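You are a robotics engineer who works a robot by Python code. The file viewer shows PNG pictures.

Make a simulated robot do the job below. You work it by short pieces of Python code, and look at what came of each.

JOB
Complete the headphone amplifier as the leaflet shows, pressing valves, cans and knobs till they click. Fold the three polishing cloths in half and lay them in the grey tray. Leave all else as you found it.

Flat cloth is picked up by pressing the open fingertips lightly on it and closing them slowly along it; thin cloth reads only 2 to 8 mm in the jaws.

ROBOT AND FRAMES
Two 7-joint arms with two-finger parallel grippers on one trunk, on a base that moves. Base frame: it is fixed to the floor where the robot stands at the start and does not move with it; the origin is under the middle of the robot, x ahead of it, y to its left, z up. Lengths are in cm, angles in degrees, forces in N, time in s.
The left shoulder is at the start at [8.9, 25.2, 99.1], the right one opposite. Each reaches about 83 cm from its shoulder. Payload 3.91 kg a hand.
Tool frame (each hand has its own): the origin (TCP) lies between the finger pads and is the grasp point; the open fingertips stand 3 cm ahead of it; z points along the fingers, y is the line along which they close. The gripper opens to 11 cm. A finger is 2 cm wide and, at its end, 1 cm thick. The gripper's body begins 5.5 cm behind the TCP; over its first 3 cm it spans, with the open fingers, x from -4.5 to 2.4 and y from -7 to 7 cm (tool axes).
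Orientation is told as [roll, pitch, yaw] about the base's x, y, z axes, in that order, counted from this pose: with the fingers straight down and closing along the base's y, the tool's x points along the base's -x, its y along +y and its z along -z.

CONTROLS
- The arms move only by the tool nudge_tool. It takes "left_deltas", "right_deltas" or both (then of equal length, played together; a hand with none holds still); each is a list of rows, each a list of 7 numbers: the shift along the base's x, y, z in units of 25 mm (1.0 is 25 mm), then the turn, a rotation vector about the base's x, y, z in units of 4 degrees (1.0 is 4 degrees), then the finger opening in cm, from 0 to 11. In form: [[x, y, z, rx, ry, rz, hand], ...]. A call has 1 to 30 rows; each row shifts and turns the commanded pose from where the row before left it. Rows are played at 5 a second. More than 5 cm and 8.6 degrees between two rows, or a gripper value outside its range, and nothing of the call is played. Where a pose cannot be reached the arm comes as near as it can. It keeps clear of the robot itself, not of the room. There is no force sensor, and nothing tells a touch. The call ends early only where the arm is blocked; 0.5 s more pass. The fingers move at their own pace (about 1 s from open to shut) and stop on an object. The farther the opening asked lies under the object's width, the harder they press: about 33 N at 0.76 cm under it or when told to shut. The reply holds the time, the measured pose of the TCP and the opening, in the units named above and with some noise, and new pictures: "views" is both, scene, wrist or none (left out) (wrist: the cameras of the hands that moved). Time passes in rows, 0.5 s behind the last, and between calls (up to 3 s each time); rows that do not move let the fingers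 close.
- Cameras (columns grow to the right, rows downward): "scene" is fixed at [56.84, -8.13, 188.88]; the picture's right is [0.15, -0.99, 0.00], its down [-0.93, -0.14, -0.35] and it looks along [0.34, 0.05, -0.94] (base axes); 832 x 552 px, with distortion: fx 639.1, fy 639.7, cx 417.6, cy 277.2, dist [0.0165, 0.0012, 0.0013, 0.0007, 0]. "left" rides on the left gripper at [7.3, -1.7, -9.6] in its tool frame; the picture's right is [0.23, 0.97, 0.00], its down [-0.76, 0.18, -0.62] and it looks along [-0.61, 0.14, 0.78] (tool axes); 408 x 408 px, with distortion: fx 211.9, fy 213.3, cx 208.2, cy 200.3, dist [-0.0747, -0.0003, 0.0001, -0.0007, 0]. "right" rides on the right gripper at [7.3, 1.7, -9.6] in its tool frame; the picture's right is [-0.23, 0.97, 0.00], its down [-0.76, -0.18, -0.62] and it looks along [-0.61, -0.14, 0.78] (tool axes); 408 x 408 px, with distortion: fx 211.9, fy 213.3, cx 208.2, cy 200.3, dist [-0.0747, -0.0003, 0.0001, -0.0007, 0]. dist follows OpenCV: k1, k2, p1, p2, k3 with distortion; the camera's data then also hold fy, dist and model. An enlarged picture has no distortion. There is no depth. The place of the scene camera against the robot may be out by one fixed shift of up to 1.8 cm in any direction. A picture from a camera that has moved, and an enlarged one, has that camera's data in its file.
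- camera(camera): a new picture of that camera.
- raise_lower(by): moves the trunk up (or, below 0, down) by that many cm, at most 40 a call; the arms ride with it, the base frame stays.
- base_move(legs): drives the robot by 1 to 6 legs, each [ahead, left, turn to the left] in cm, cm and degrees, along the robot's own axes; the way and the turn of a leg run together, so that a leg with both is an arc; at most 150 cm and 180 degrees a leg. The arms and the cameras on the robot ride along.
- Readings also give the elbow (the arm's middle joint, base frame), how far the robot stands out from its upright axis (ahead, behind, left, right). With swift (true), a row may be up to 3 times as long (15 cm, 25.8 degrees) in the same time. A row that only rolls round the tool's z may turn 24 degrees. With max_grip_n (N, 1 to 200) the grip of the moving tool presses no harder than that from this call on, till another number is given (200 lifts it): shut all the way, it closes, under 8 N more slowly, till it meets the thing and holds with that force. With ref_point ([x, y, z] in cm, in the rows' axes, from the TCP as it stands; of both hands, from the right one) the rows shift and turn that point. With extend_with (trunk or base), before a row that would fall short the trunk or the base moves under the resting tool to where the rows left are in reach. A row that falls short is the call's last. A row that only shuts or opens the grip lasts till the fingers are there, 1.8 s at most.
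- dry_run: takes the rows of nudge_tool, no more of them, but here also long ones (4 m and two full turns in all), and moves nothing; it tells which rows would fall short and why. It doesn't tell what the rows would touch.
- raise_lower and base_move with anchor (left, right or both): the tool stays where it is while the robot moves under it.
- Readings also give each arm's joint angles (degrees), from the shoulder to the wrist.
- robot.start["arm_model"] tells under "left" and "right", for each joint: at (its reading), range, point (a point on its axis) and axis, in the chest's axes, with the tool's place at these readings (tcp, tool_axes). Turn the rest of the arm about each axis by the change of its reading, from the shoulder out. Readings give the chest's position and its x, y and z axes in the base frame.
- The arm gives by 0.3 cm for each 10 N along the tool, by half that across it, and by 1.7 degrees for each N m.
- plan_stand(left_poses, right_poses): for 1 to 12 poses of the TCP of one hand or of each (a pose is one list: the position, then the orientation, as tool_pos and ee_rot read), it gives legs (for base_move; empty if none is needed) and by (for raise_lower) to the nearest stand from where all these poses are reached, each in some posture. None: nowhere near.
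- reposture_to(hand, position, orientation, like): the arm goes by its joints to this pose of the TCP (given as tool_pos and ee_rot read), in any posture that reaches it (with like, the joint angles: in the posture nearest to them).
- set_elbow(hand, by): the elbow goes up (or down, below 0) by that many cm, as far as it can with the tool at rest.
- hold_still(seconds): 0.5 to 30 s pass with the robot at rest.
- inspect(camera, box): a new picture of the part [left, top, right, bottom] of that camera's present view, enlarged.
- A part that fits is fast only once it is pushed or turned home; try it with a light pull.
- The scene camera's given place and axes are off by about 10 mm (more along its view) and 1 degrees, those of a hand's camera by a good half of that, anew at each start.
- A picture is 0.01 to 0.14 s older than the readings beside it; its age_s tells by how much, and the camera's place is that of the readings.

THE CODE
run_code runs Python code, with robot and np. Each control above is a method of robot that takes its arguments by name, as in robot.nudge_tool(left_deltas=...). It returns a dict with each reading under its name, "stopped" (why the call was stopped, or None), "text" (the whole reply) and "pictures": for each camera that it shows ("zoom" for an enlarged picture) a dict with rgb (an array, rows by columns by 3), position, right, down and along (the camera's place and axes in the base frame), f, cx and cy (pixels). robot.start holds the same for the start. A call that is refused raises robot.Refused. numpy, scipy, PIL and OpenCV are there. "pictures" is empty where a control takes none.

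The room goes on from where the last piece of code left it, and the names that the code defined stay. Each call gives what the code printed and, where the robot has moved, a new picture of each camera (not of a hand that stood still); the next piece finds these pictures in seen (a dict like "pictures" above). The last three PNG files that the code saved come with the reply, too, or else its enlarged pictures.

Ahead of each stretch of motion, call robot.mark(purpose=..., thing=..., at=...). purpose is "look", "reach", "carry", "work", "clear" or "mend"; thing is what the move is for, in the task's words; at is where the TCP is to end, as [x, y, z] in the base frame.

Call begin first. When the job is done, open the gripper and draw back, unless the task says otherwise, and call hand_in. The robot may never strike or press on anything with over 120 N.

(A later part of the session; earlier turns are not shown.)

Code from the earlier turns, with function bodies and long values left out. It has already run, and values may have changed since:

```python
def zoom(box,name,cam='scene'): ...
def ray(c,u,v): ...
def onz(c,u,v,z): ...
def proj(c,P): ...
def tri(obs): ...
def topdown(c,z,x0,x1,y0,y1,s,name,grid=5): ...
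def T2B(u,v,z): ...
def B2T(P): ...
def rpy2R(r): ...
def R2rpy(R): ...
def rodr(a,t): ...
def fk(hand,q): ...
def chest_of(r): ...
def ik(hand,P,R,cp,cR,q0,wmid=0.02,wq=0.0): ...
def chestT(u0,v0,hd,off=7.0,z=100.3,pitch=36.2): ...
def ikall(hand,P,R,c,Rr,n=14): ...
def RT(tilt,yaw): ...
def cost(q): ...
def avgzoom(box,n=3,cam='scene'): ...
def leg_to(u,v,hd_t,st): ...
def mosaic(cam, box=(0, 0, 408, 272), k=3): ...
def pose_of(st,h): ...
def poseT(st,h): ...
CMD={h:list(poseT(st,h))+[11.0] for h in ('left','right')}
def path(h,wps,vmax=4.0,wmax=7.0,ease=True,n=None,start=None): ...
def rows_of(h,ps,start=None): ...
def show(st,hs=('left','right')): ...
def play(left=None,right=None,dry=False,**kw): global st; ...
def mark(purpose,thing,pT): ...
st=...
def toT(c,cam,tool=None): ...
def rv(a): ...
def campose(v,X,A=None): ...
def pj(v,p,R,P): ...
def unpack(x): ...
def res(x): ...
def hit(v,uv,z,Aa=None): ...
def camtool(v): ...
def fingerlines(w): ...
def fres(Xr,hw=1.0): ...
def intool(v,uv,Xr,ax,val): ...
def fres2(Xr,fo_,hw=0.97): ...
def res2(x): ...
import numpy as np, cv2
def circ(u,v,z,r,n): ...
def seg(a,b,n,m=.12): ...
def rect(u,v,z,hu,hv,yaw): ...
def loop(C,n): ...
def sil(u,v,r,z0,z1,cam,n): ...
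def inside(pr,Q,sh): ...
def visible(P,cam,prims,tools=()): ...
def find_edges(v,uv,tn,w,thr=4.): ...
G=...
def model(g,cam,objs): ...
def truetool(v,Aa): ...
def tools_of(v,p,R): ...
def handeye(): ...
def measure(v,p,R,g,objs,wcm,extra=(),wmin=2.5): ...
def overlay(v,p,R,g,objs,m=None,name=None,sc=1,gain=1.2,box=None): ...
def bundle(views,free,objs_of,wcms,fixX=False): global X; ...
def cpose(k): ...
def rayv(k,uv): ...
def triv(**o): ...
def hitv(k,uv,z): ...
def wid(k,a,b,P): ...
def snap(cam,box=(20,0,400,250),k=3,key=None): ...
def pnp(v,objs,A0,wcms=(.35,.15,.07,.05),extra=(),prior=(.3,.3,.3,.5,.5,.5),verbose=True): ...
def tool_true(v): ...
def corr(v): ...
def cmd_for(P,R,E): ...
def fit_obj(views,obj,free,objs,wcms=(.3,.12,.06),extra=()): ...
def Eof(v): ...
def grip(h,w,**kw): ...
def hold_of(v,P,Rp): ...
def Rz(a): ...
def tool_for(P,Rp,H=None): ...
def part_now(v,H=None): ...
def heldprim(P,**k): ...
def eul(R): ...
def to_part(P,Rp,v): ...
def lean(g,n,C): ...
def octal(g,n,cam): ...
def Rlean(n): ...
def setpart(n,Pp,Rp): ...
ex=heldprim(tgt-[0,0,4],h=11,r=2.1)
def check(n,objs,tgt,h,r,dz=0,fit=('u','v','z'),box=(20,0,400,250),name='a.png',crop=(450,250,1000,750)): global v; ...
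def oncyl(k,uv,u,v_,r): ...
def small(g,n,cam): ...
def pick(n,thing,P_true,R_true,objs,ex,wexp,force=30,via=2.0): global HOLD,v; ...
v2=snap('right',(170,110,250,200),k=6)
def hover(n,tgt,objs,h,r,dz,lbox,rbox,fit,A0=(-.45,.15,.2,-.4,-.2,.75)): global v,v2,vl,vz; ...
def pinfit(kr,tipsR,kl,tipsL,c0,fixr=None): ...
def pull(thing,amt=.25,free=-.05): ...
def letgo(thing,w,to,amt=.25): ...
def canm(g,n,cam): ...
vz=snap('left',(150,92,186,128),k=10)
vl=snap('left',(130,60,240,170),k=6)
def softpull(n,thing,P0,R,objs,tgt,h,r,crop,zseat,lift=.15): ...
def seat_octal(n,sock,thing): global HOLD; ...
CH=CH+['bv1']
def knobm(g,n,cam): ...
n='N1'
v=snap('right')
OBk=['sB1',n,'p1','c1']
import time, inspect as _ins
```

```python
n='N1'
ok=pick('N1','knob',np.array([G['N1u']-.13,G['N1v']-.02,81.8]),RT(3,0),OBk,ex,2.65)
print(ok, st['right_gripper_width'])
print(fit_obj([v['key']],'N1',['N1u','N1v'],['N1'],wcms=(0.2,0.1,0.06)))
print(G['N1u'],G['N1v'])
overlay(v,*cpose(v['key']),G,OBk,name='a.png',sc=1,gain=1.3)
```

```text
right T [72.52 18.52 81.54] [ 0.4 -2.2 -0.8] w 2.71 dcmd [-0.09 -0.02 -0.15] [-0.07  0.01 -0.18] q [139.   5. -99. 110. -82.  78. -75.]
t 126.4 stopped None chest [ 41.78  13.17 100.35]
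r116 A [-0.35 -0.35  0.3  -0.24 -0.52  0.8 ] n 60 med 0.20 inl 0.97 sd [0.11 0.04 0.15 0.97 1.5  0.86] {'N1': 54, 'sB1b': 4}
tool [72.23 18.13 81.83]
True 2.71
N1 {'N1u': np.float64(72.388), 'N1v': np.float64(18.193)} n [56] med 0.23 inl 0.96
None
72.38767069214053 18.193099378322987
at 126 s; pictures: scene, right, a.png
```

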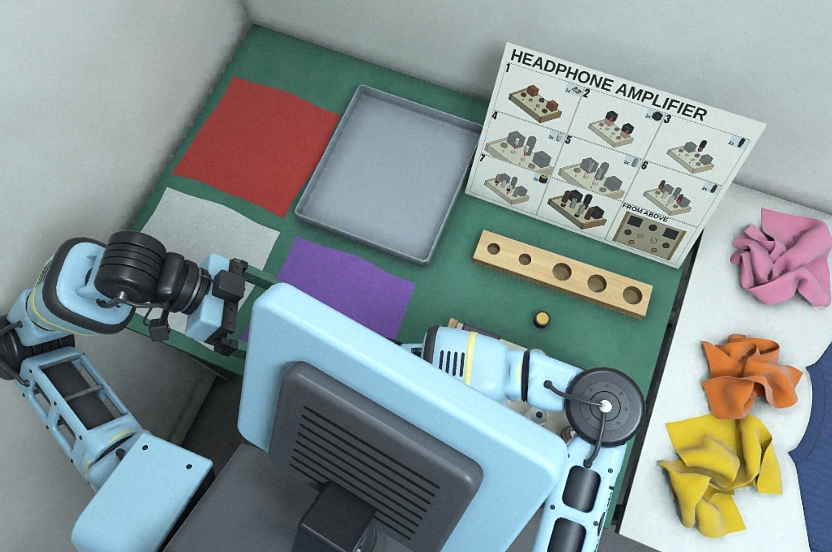

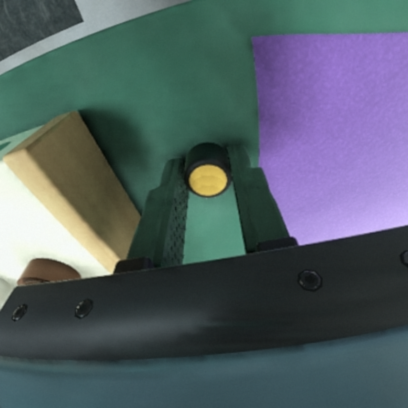

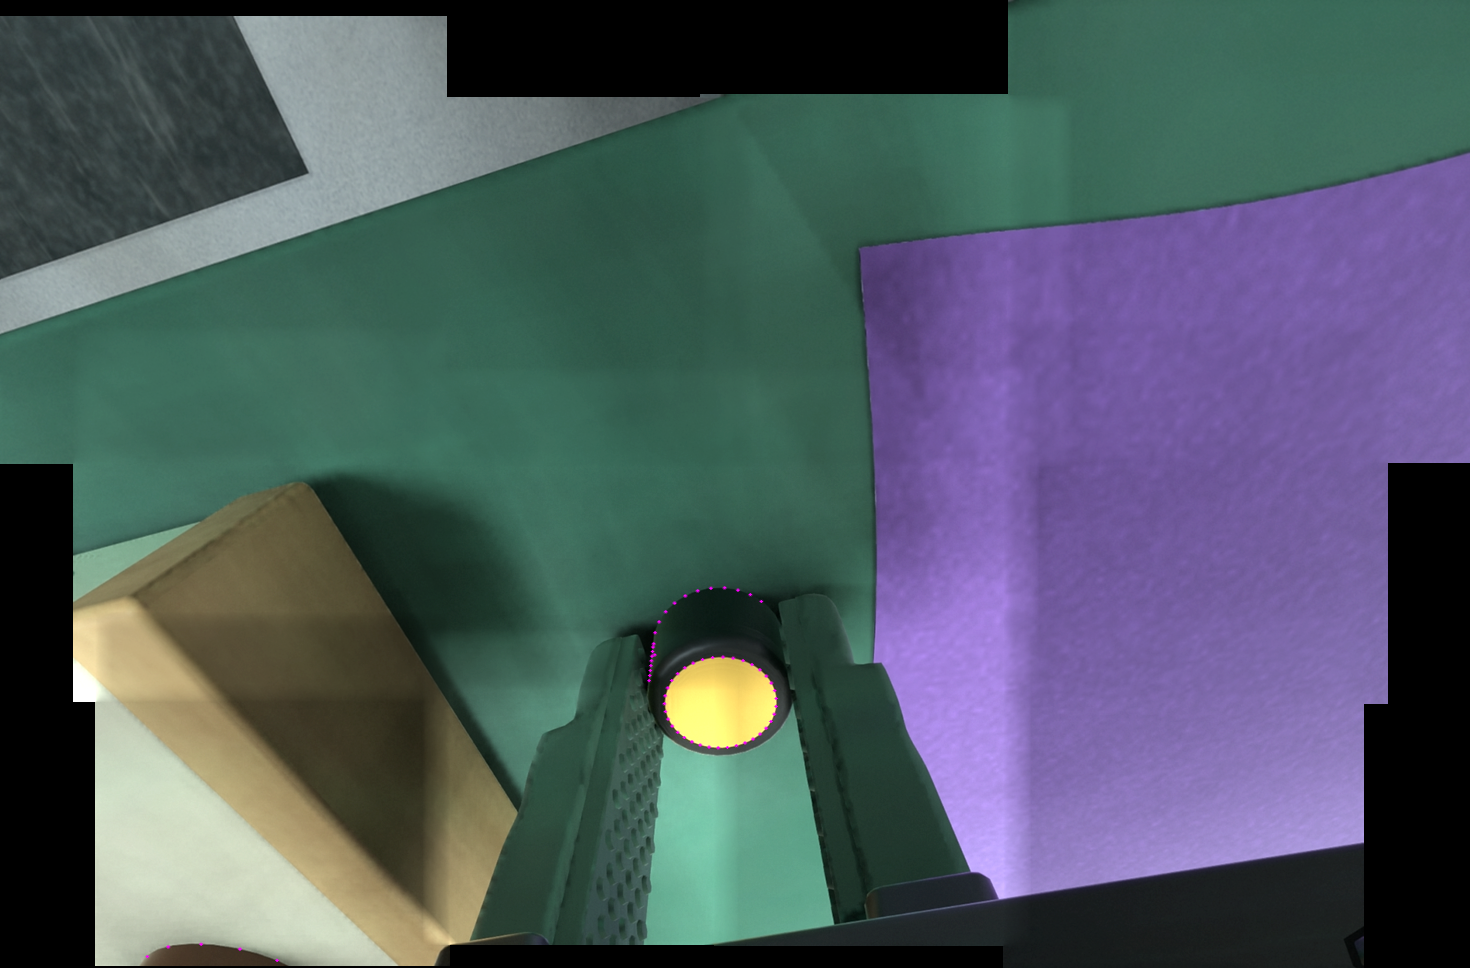

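```python
HOLD=hold_of(v,np.array([G['N1u'],G['N1v'],G['N1z']]),Rlean('N1'))
tgt=np.array([G['p1u'],G['p1v'],85.0])
Pt,Rt=tool_for(tgt,np.eye(3))
Ep=(np.array([-.33,-.15,.15]),rv([-.35,-.3,.75]))
Pc,Rc=cmd_for(Pt,Rt,Ep)
print(Pt,R2rpy(Rt),Pc,R2rpy(Rc))
p0,R0c,_=CMD['right']
wps=[(p0+[-.3,0,4.0],R0c,0),(np.array([70.9,16.0,88.6]),Rc,0),(np.array([Pc[0],10,89.3]),Rc,0),(Pc,Rc,0)]
mark('carry','knob',Pc)
st=play(right=path('right',wps,vmax=2.6))
hover('N1',tgt,CH,2.0,1.4,0,(130,60,240,170),(150,100,270,220),('u','v','z'),A0=(-.35,-.1,.22,-.35,-.3,.78))
```

```text
[69.85  3.41 88.52] [ 0.05 -3.13 -0.06] [70.18  3.56 88.37] [ 0.4  -2.83 -0.83]
right T [70.14  3.49 88.21] [ 0.4 -2.9 -0.7] w 2.71 dcmd [-0.05 -0.08 -0.16] [ 0.   -0.07  0.13] q [146.  33. -93. 133. -75.  85. -80.]
t 128.7 stopped None chest [ 41.81  13.16 100.23]
r117 A [-0.28 -0.12  0.22 -0.35 -0.33  0.77] n 156 med 0.48 inl 0.74 sd [0.11 0.09 0.14 0.59 0.81 0.41] {'K1': 11, 'K2': 17, 'bv1': 7, 'bv2': 34, 'c1': 0, 'c2': 3, 'p2': 12, 'sB1': 7, 'sB1b': 3, 'sB2': 15, 'sB2b': 7}
by hold [70.07  3.37 84.94] [-0.48  0.16]
l118 A [ 0.26 -0.1   0.05  0.21 -0.31  0.18] n 476 med 0.50 inl 0.78 sd [0.24 0.15 0.19 0.24 0.32 0.3 ] {'K1': 61, 'K2': 52, 'big': 59, 'bv1': 43, 'bv2': 11, 'c1': 61, 'c2': 30, 'p2': 4, 'sB1': 21, 'sB1b': 7, 'sB2': 5, 'sB2b': 2, 'sBig': 10, 'sBigb': 3}
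Traceback (most recent call last):
  File "code81", line 12, in <module>
    hover('N1',tgt,CH,2.0,1.4,0,(130,60,240,170),(150,100,270,220),('u','v','z'),A0=(-.35,-.1,.22,-.35,-.3,.78))
    ~~~~~^^^^^^^^^^^^^^^^^^^^^^^^^^^^^^^^^^^^^^^^^^^^^^^^^^^^^^^^^^^^^^^^^^^^^^^^^^^^^^^^^^^^^^^^^^^^^^^^^^^^^^^
  File "code49", line 13, in hover
    c=pj(dict(f=212,cx=208.2,cy=200.3),*campose(vl,np.zeros(6),None),np.array(tgt)+lbox)[0]; c=[208.2,200.3]+(c-[208.2,200.3])*(1-.0747*np.sum(((c-[208.2,200.3])/212)**2))
                                                                     ~~~~~~~~~~~~~^~~~~
ValueError: operands could not be broadcast together with shapes (3,) (4,)
at 129 s; pictures: scene, right, 1214_zoom.png, 1215_zoom.png, 1216_zoom.png
```

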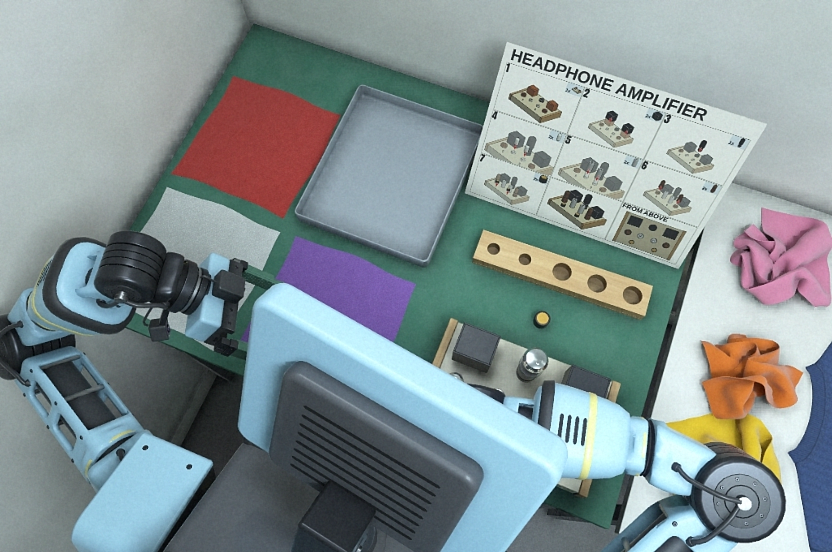

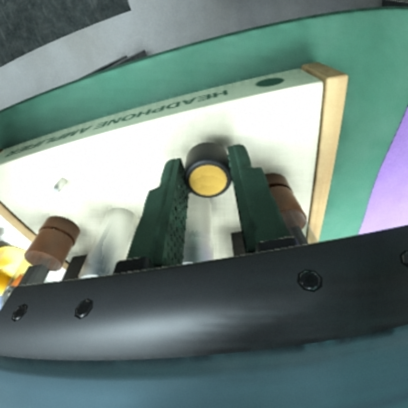

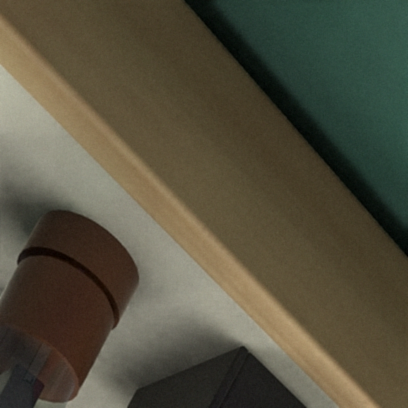

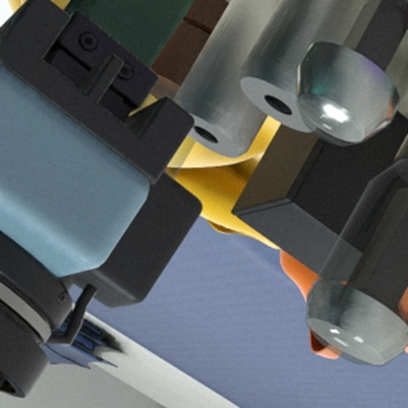

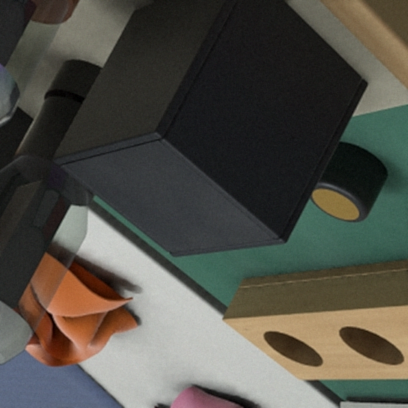

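```python
hover('N1',tgt,CH,2.0,1.4,0,np.array([0,0,0.]),(160,120,260,220),('u','v','z'),A0=(-.35,-.1,.22,-.35,-.3,.78))
```

```text
r119 A [-0.28 -0.12  0.22 -0.35 -0.29  0.76] n 154 med 0.50 inl 0.78 sd [0.11 0.09 0.14 0.58 0.78 0.42] {'K1': 10, 'K2': 18, 'bv1': 9, 'bv2': 35, 'c1': 0, 'c2': 4, 'p2': 12, 'sB1': 7, 'sB1b': 3, 'sB2': 15, 'sB2b': 7}
by hold [70.08  3.37 84.94] [-0.44  0.16]
l120 A [ 0.27 -0.1   0.06  0.22 -0.3   0.17] n 480 med 0.51 inl 0.76 sd [0.24 0.15 0.19 0.24 0.32 0.3 ] {'K1': 61, 'K2': 50, 'big': 58, 'bv1': 43, 'bv2': 14, 'c1': 60, 'c2': 24, 'p2': 5, 'sB1': 21, 'sB1b': 7, 'sB2': 5, 'sB2b': 2, 'sBig': 11, 'sBigb': 3}
Traceback (most recent call last):
  File "code82", line 2, in <module>
    hover('N1',tgt,CH,2.0,1.4,0,np.array([0,0,0.]),(160,120,260,220),('u','v','z'),A0=(-.35,-.1,.22,-.35,-.3,.78))
    ~~~~~^^^^^^^^^^^^^^^^^^^^^^^^^^^^^^^^^^^^^^^^^^^^^^^^^^^^^^^^^^^^^^^^^^^^^^^^^^^^^^^^^^^^^^^^^^^^^^^^^^^^^^^^^
  File "code49", line 16, in hover
    if fit: fit_obj([v['key'],v2['key'],vl['key'],vz['key']],n,fit,objs+[n],wcms=(.12,.06,.05))
            ~~~~~~~^^^^^^^^^^^^^^^^^^^^^^^^^^^^^^^^^^^^^^^^^^^^^^^^^^^^^^^^^^^^^^^^^^^^^^^^^^^^
  File "code30", line 8, in fit_obj
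    x0=np.array([G[k] for k in free])
                 ~^^^
KeyError: 'u'
at 129 s; pictures: 1236_zoom.png, 1237_zoom.png, 1238_zoom.png
```

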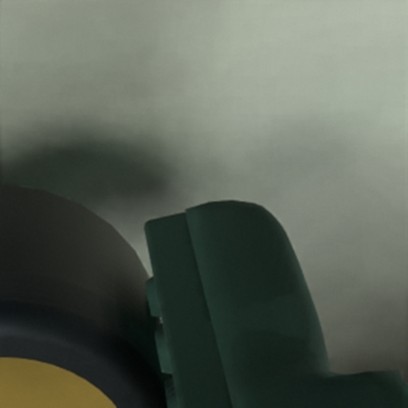

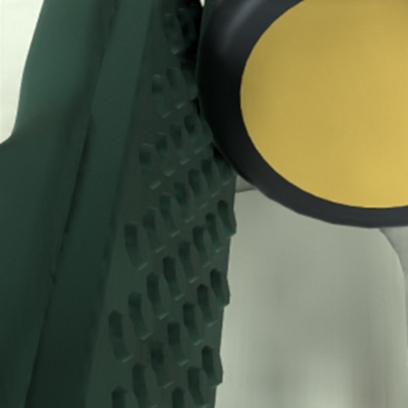

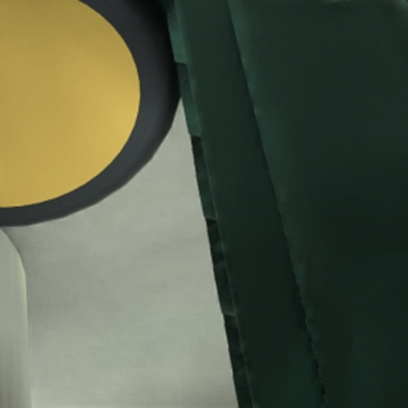

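```python
print(v['key'],v2['key'],vl['key'],vz['key'])
fit_obj([v['key'],v2['key'],vl['key'],vz['key']],'N1',['N1u','N1v','N1z'],CH+['N1'],wcms=(.12,.06,.05))
overlay(vz,*cpose(vz['key']),G,CH+['N1'],name='a.png',sc=1,gain=1.3)
overlay(v,*cpose(v['key']),G,CH+['N1'],name='b.png',sc=1,gain=1.0)
```

```text
r119 r122 l120 l121
N1 {'N1u': np.float64(70.085), 'N1v': np.float64(3.368), 'N1z': np.float64(84.927)} n [57, 57, 42, 44] med 0.36 inl 0.81
at 129 s; pictures: a.png, b.png
```

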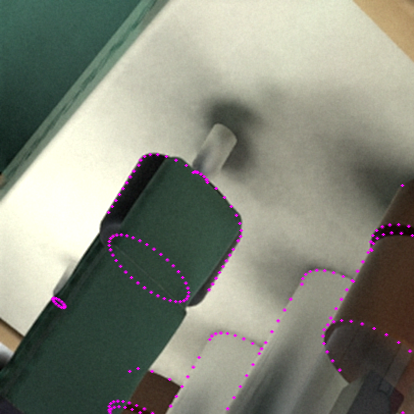

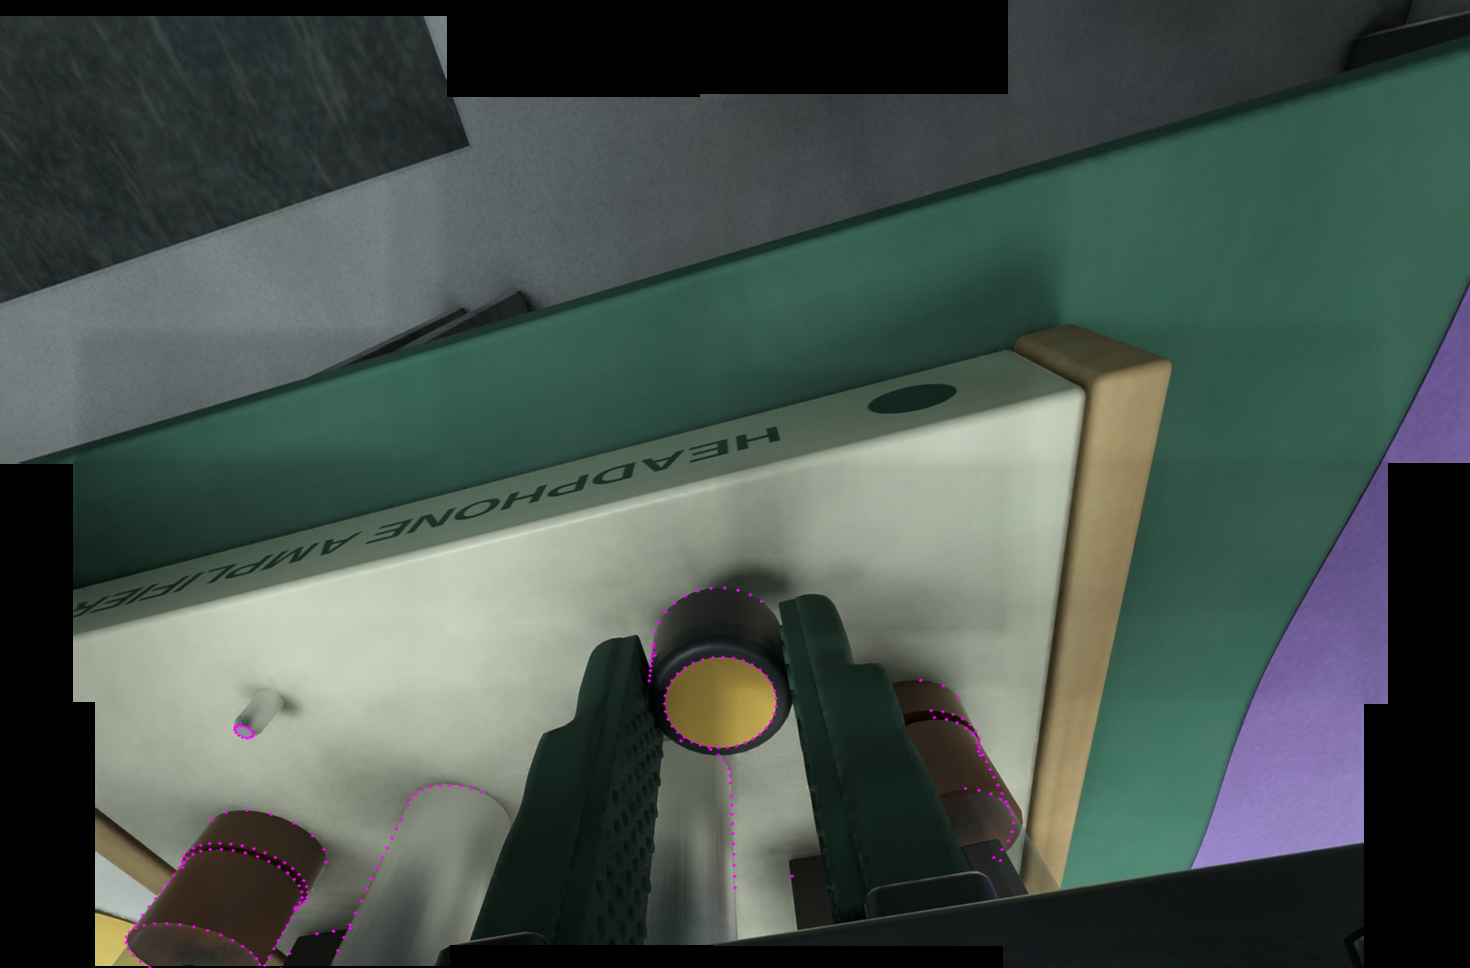

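```python
tgt=np.array([G['p1u'],G['p1v'],83.3])
Pc,Rc=to_part(tgt+[-.005,0,0],np.eye(3),v)
print(CMD['right'][0],Pc,R2rpy(Rc))
mark('work','knob',Pc)
st=play(right=path('right',[(Pc+[0,0,1.35],Rc,0),(Pc,Rc,0)],vmax=0.45))
check('N1',CH,tgt,2.0,1.4,crop=(450,400,1000,850))
```

```text
[70.18  3.56 88.37] [70.14  3.66 86.73] [ 0.56 -2.38 -0.83]
right T [70.09  3.62 86.63] [ 0.6 -2.3 -0.8] w 2.71 dcmd [-0.04 -0.04 -0.1 ] [0.04 0.08 0.03] q [144.  32. -94. 134. -77.  84. -79.]
t 130.0 stopped None chest [ 41.8   13.14 100.23]
r123 A [-0.29 -0.14  0.28 -0.2  -0.28  0.83] n 117 med 0.55 inl 0.75 sd [0.15 0.11 0.14 0.66 1.08 0.57] {'K1': 13, 'K2': 12, 'bv1': 3, 'bv2': 12, 'p2': 13, 'sB1': 8, 'sB1b': 3, 'sB2': 17, 'sB2b': 7}
part by hold [69.99  3.53 83.4 ] lean [ 0.16 -0.23]
N1 {'N1u': np.float64(69.984), 'N1v': np.float64(3.528), 'N1z': np.float64(83.404)} n [55] med 0.26 inl 0.89
at 130 s; pictures: scene, right, a.png
```

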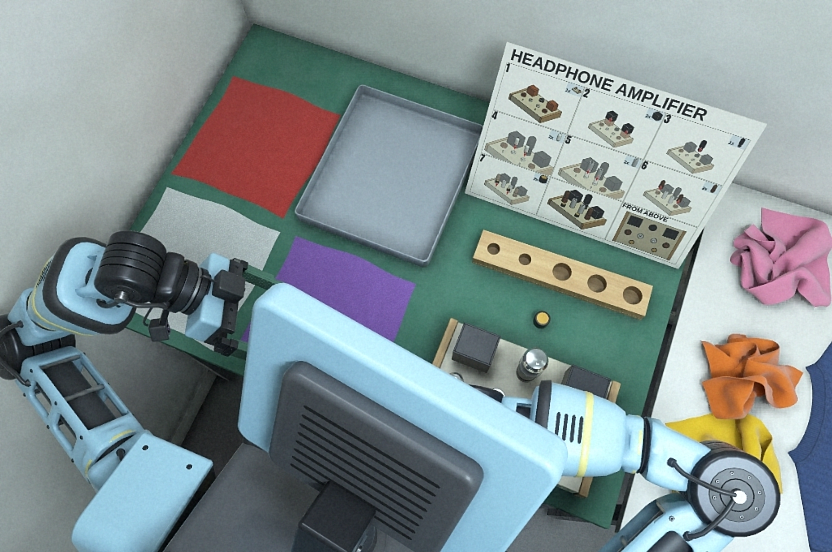

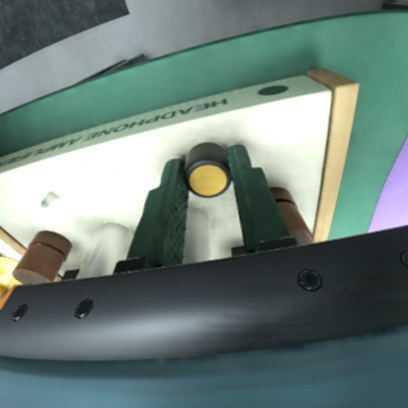

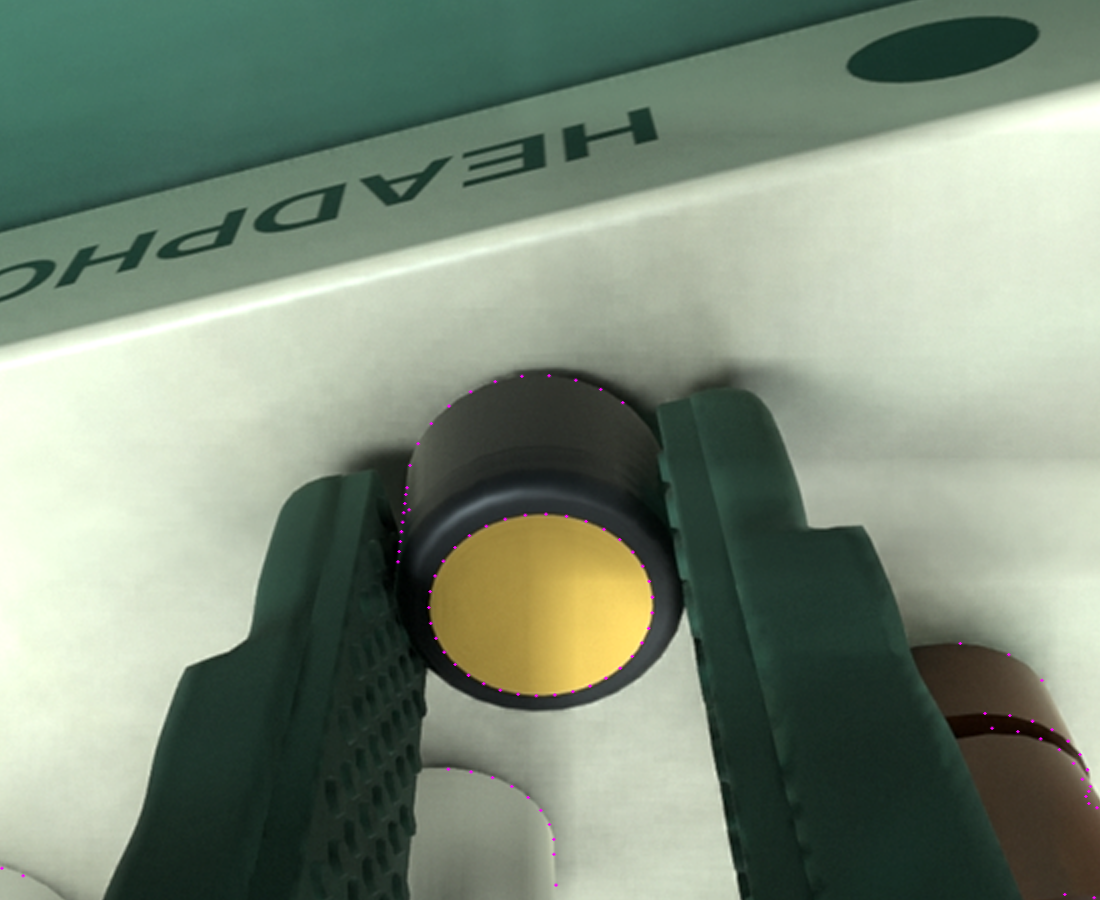

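```python
P0k=Pc+[0,0,-0.3]
mark('work','knob',Pc+[0,0,-.95])
st=play(right=path('right',[(Pc+[0,0,-.95],Rc,0)],vmax=0.25,ease=False))
check('N1',CH,tgt,2.0,1.4,crop=(450,400,1000,850))
```

```text
right T [70.07  3.58 86.35] [ 0.5 -2.5 -0.8] w 2.71 dcmd [-0.06 -0.09  0.57] [-0.06 -0.12  0.03] q [144.  32. -94. 134. -78.  84. -79.]
t 131.1 stopped None chest [ 41.76  13.16 100.26]
r124 A [-0.29 -0.14  0.26 -0.24 -0.3   0.85] n 111 med 0.56 inl 0.71 sd [0.14 0.13 0.13 0.63 1.06 0.61] {'K1': 10, 'K2': 11, 'bv1': 2, 'bv2': 10, 'p2': 13, 'sB1': 9, 'sB1b': 2, 'sB2': 15, 'sB2b': 7}
part by hold [69.97  3.46 83.11] lean [-0.02 -0.11]
N1 {'N1u': np.float64(69.973), 'N1v': np.float64(3.461), 'N1z': np.float64(83.108)} n [57] med 0.27 inl 0.95
at 131 s; pictures: scene, a.png
```

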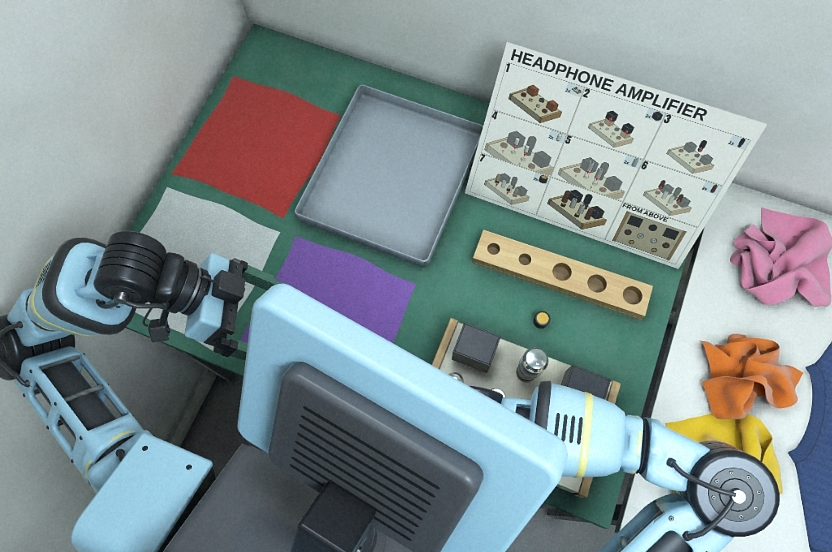

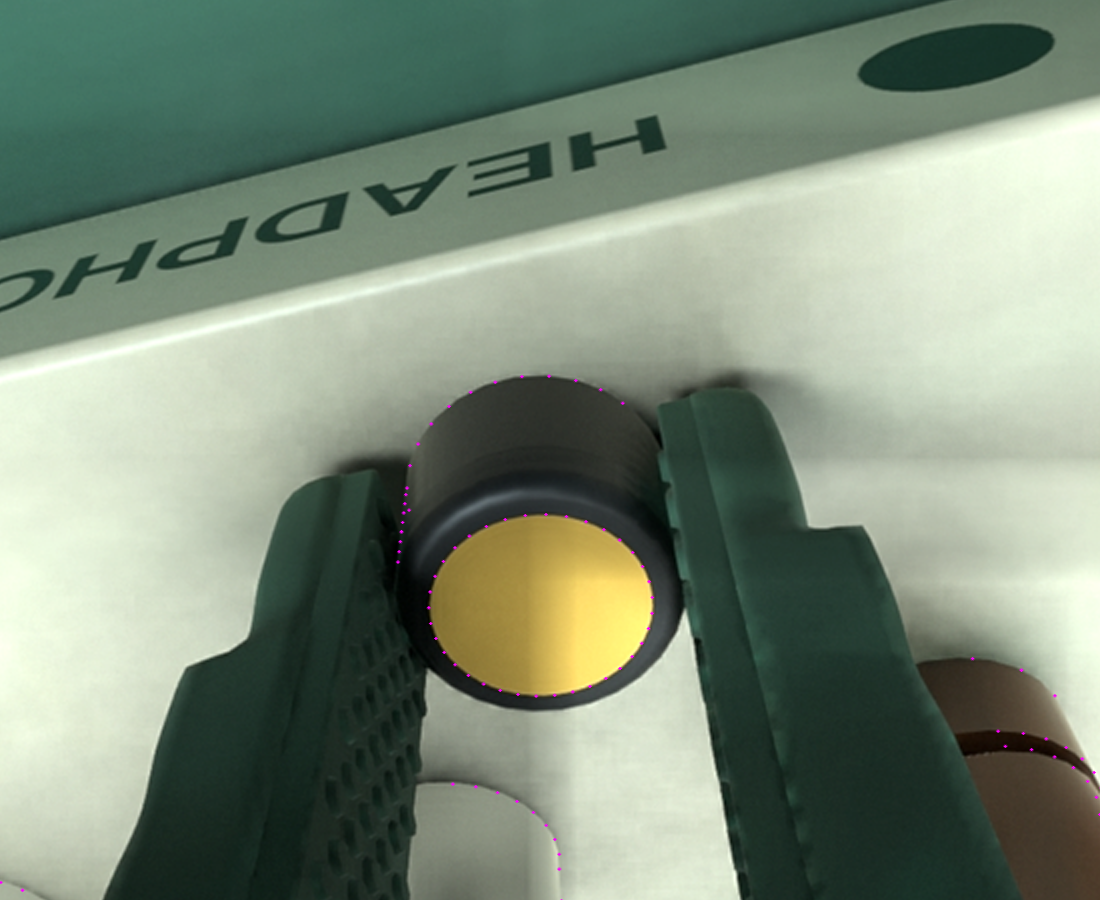

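```python
r_=softpull('N1','knob',P0k,Rc,CH,tgt,2.0,1.4,(450,400,1000,850),83.08)
print(r_)
```

```text
right T [70.07  3.58 86.32] [ 0.5 -2.6 -0.7] w 2.77 dcmd [-0.06 -0.09 -0.11] [-0.06 -0.22  0.13] q [144.  32. -94. 134. -78.  84. -78.]
t 132.3 stopped None chest [ 41.83  13.17 100.23]
r125 A [-0.3  -0.14  0.28 -0.2  -0.32  0.86] n 107 med 0.55 inl 0.73 sd [0.14 0.12 0.13 0.64 1.07 0.62] {'K1': 10, 'K2': 12, 'bv1': 3, 'bv2': 9, 'p2': 13, 'sB1': 8, 'sB1b': 2, 'sB2': 14, 'sB2b': 7}
part by hold [69.97  3.47 83.08] lean [-0.16 -0.13]
N1 {'N1u': np.float64(69.968), 'N1v': np.float64(3.467), 'N1z': np.float64(83.121)} n [57] med 0.26 inl 0.96
True
at 132 s; pictures: scene, a.png
```

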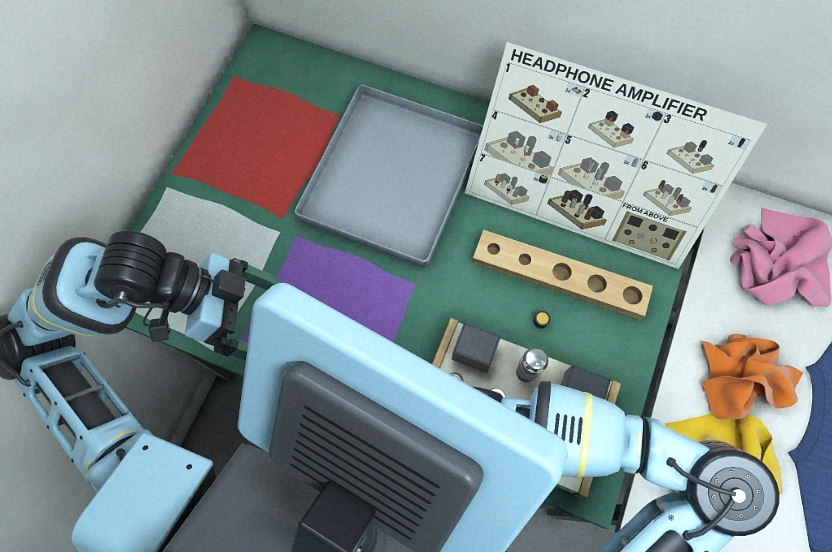

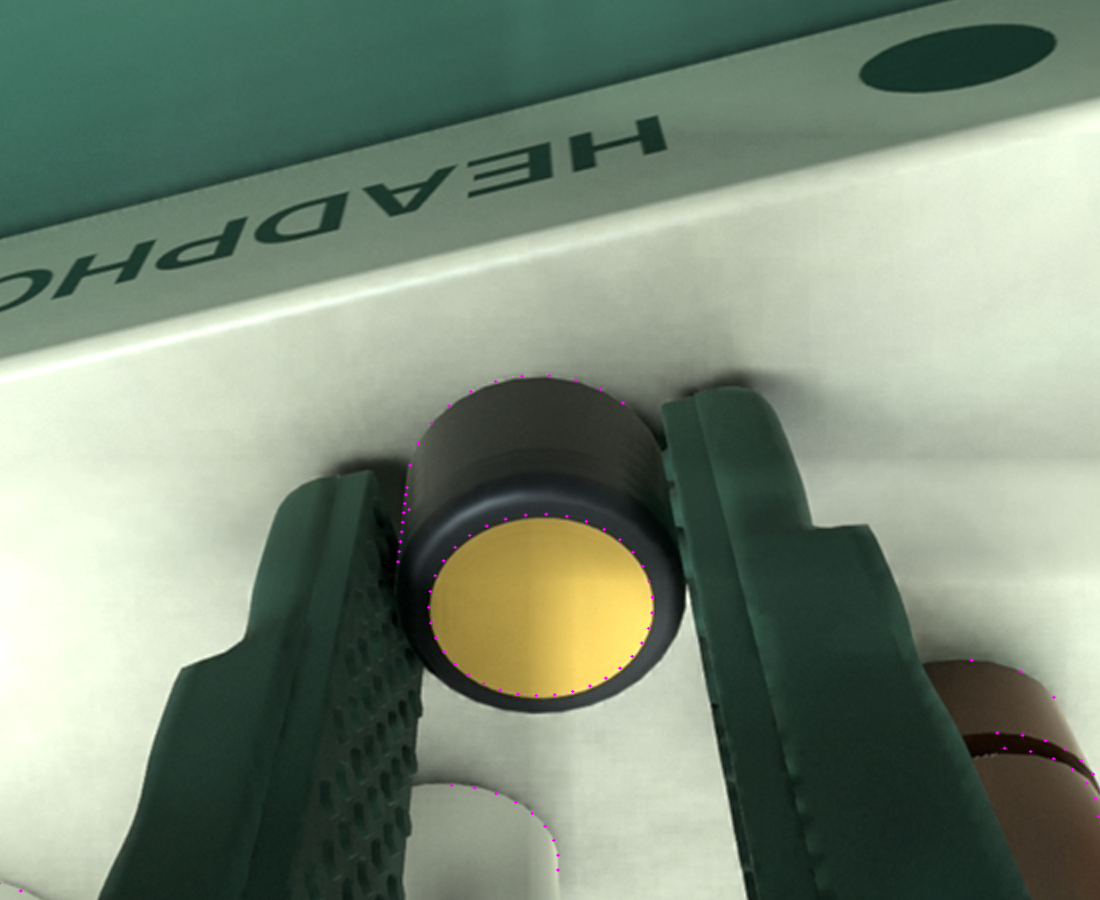

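```python
mark('work','knob, light pull',P0k+[0,0,.18])
st=play(right=path('right',[(P0k+[0,0,.18],Rc,0)],n=2,ease=False),max_grip_n=1.0)
check('N1',CH,tgt,2.0,1.4,crop=(450,400,1000,850))
```

```text
right T [70.07  3.57 86.41] [ 0.6 -2.5 -0.7] w 2.81 dcmd [-0.07 -0.09 -0.2 ] [ 0.04 -0.12  0.13] q [144.  32. -94. 134. -78.  84. -79.]
t 133.3 stopped None chest [ 41.84  13.16 100.23]
r126 A [-0.3  -0.12  0.29 -0.16 -0.26  0.86] n 112 med 0.54 inl 0.78 sd [0.14 0.12 0.13 0.65 1.07 0.61] {'K1': 11, 'K2': 13, 'bv1': 4, 'bv2': 13, 'p2': 13, 'sB1': 8, 'sB1b': 3, 'sB2': 15, 'sB2b': 7}
part by hold [69.96  3.47 83.19] lean [ 0.   -0.23]
N1 {'N1u': np.float64(69.963), 'N1v': np.float64(3.474), 'N1z': np.float64(83.138)} n [56] med 0.32 inl 0.93
at 133 s; pictures: scene, a.png
```

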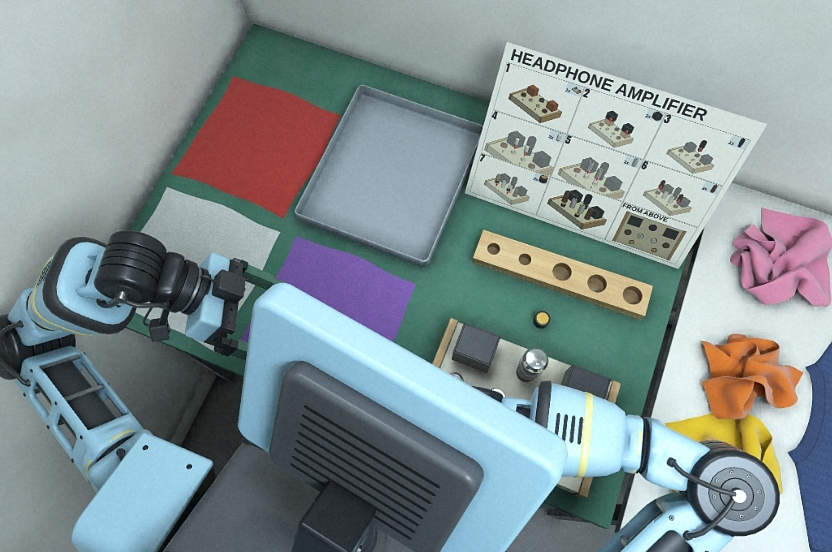

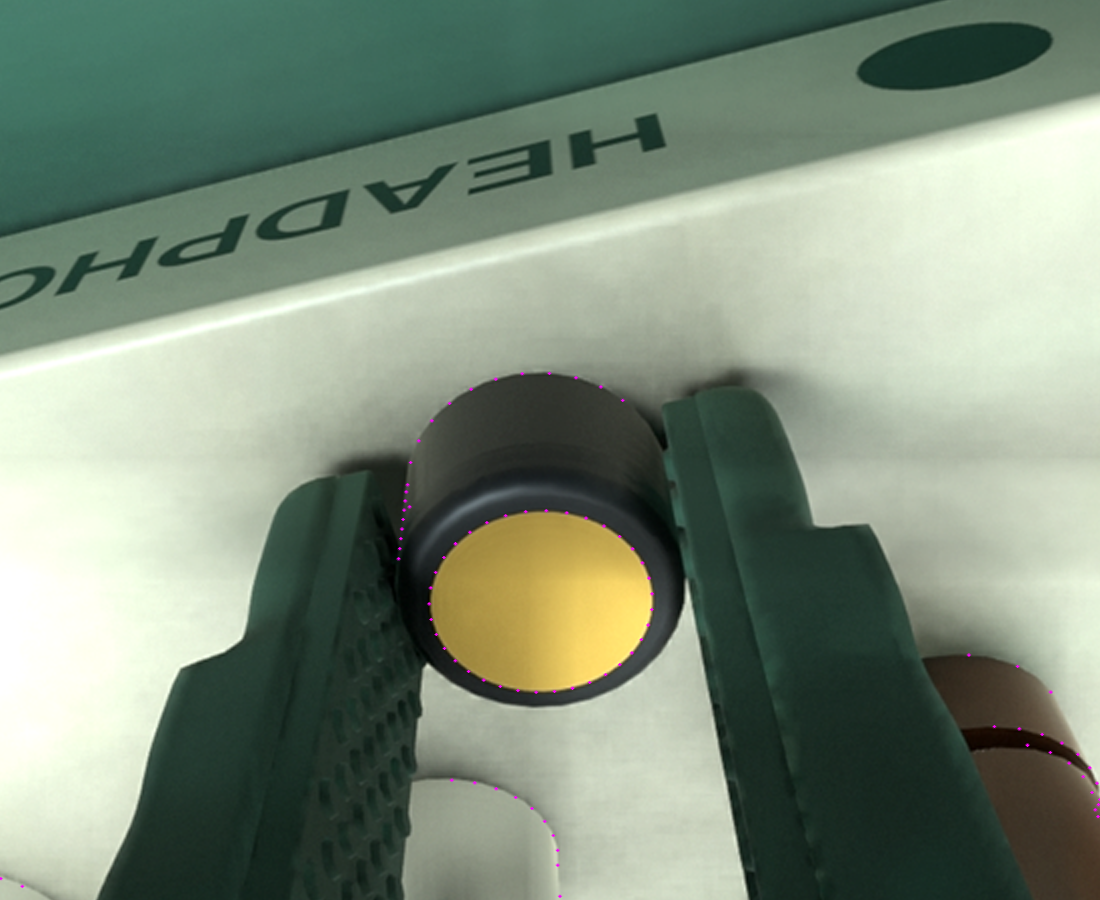

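```python
G.update(N1u=G['p1u'],N1v=G['p1v'],N1z=83.08)
p0,R0c,_=CMD['right']
Ek2=(np.array([-.65,.2,.3]),rv([-.2,0,.7]))
Rk=RT(2.5,-35)
Pk=np.array([G['N2u']-.11,G['N2v']+.07,85.0])
Pc,Rc2=cmd_for(Pk,Rk,Ek2)
print(R2rpy(Rk),Pc)
mark('clear','knob',p0+[0,0,5])
st=play(right=[(p0,R0c,4.2)],max_grip_n=30)
wps=[(p0+[0,0,4.5],R0c,4.2),(np.array([72.5,3,96]),RT(3,-3),4.2),(np.array([79,1,99]),RT(3,-14),4.2),(np.array([87,-1.5,99]),RT(3,-28),4.2),(Pc+[-.7,0,10],Rc2,4.2),(Pc+[0,0,4],Rc2,4.2),(Pc,Rc2,4.2)]
rows=path('right',wps,vmax=3.6)
print(len(rows)); print(play(right=rows,dry=True))
```

```text
[  0.   -2.5 -35. ] [93.48 -2.58 84.7 ]
right T [70.09  3.59 86.54] [ 0.6 -2.5 -0.7] w 4.19 dcmd [-0.04 -0.07 -0.07] [ 0.04 -0.12  0.13] q [144.  32. -94. 134. -78.  84. -79.]
t 133.9 stopped None chest [ 41.83  13.16 100.23]
13
every row is in reach
{'stopped': None, 'text': 'every row is in reach', 'every row is in reach': '', 'pictures': {}}
at 134 s; pictures: scene, right
```

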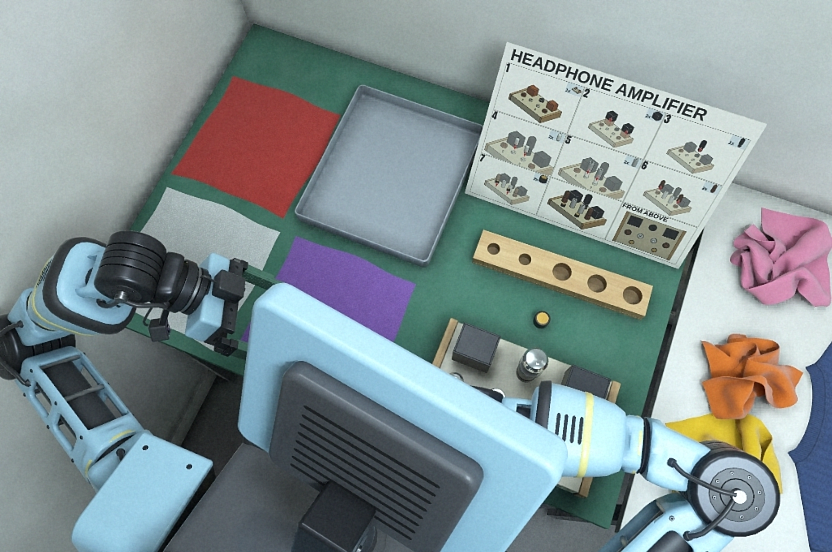

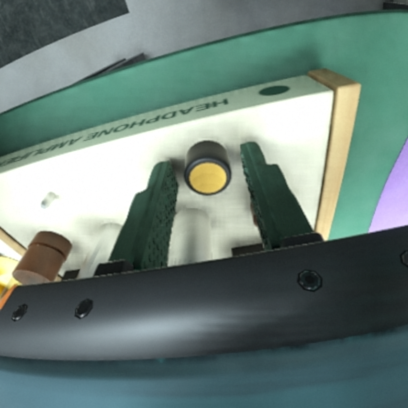

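```python
print(np.round([r[0] for r in rows],1))
mark('reach','knob',Pc)
st=play(right=rows)
v=snap('right')
OBk2=['big','sBig','c1','c2','N2']
pnp(v,OBk2,(-.6,.15,.3,-.2,0,.7),extra=[])
print(tool_true(v)[0])
overlay(v,*cpose(v['key']),G,OBk2,name='a.png',sc=1,gain=1.3)
```

```text
[[70.1  3.7 88.4]
 [70.5  3.6 91.9]
 [72.1  3.1 95.1]
 [74.8  2.3 97.1]
 [77.9  1.3 98.5]
 [81.2  0.3 99. ]
 [84.7 -0.8 99. ]
 [87.9 -1.7 98.3]
 [90.8 -2.2 96.2]
 [92.9 -2.6 93.6]
 [93.3 -2.6 90.1]
 [93.5 -2.6 86.5]
 [93.5 -2.6 84.7]]
right T [93.44 -2.59 84.53] [  0.2  -2.4 -35.8] w 4.19 dcmd [-0.04 -0.01 -0.17] [ 0.02 -0.03 -0.09] q [ 139.   30. -101.   87.  -81.   86.  -88.]
t 136.9 stopped None chest [ 41.77  13.18 100.34]
r127 A [-0.66  0.37  0.36 -0.35 -0.33  0.92] n 94 med 0.20 inl 0.86 sd [0.15 0.17 0.05 1.84 1.64 1.14] {'N2': 61, 'big': 3, 'c2': 0, 'sBig': 11, 'sBigb': 6}
[92.78 -2.33 84.9 ]
at 137 s; pictures: scene, right, a.png
```

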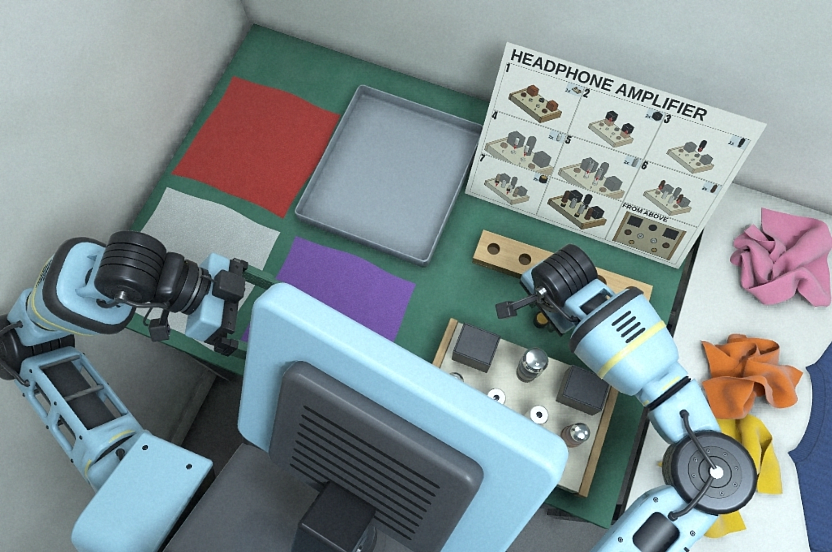

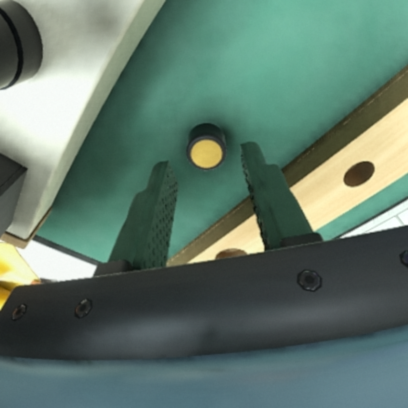

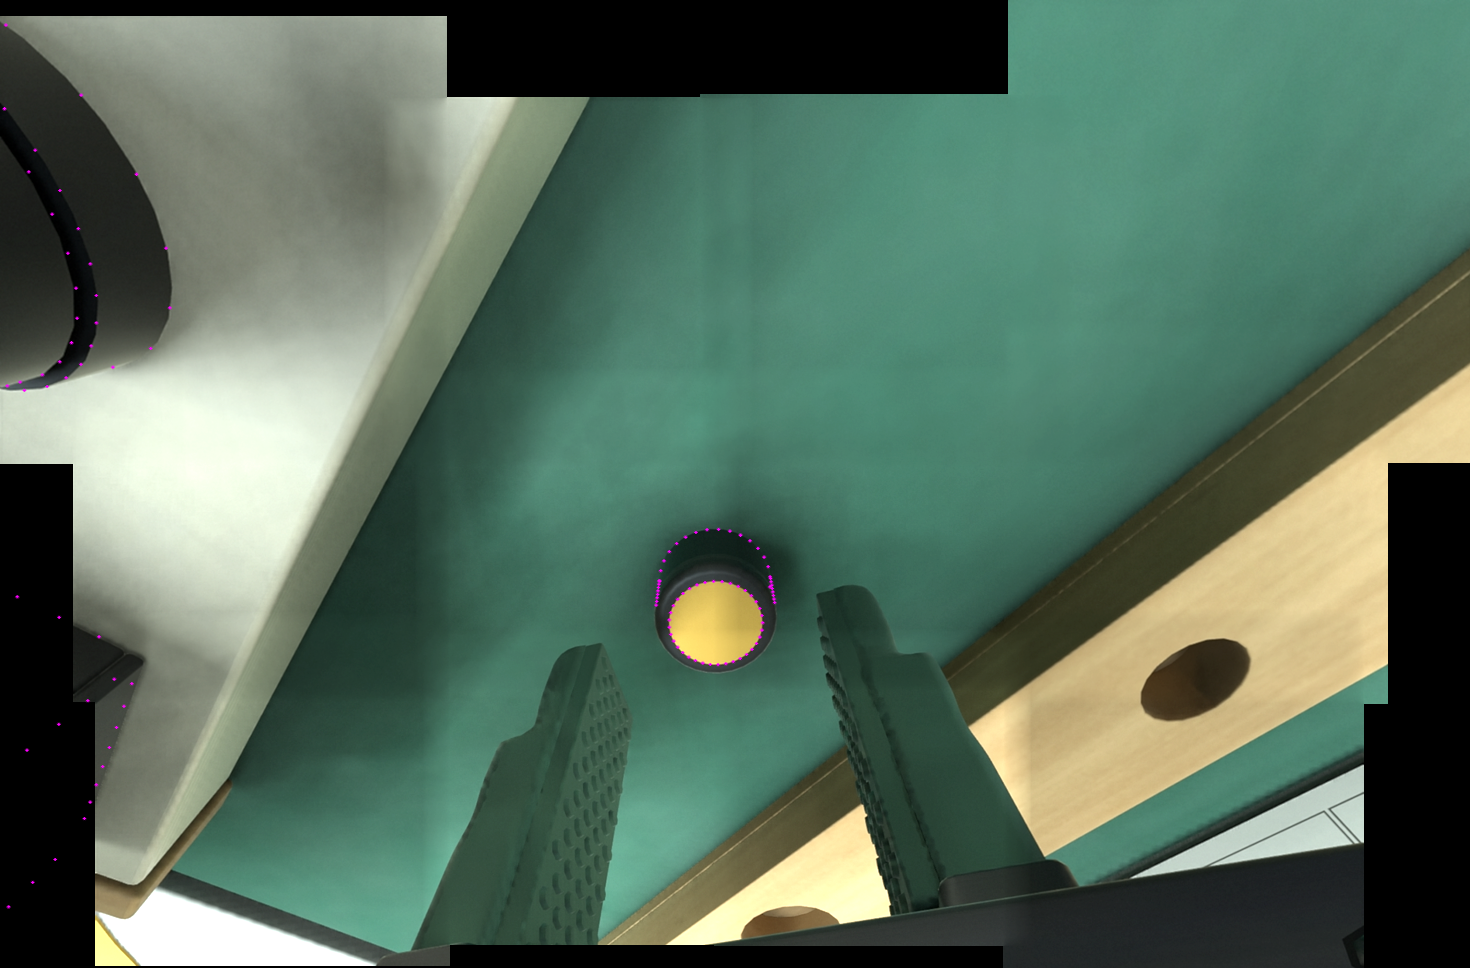

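```python
n='N2'
ok=pick('N2','knob',np.array([G['N2u']-.11,G['N2v']+.07,81.8]),Rk,OBk2,[],2.7)
print(ok, st['right_gripper_width'])
fit_obj([v['key']],'N2',['N2u','N2v'],['N2'],wcms=(0.2,0.1,0.06))
overlay(v,*cpose(v['key']),G,OBk2,name='a.png',sc=1,gain=1.3)
```

```text
right T [93.5  -2.73 81.45] [  0.1  -1.5 -35.8] w 2.71 dcmd [-0.03 -0.11 -0.15] [-0.12  0.18 -0.1 ] q [ 136.   30. -102.   87.  -83.   83.  -88.]
t 138.4 stopped None chest [ 41.76  13.18 100.34]
r128 A [-0.65  0.38  0.38 -0.2  -0.57  0.92] n 55 med 0.16 inl 0.93 sd [0.12 0.11 0.19 2.   2.32 1.5 ] {'N2': 51}
tool [92.85 -2.45 81.89]
True 2.71
N2 {'N2u': np.float64(92.938), 'N2v': np.float64(-2.447)} n [55] med 0.17 inl 0.95
at 138 s; pictures: scene, right, a.png
```

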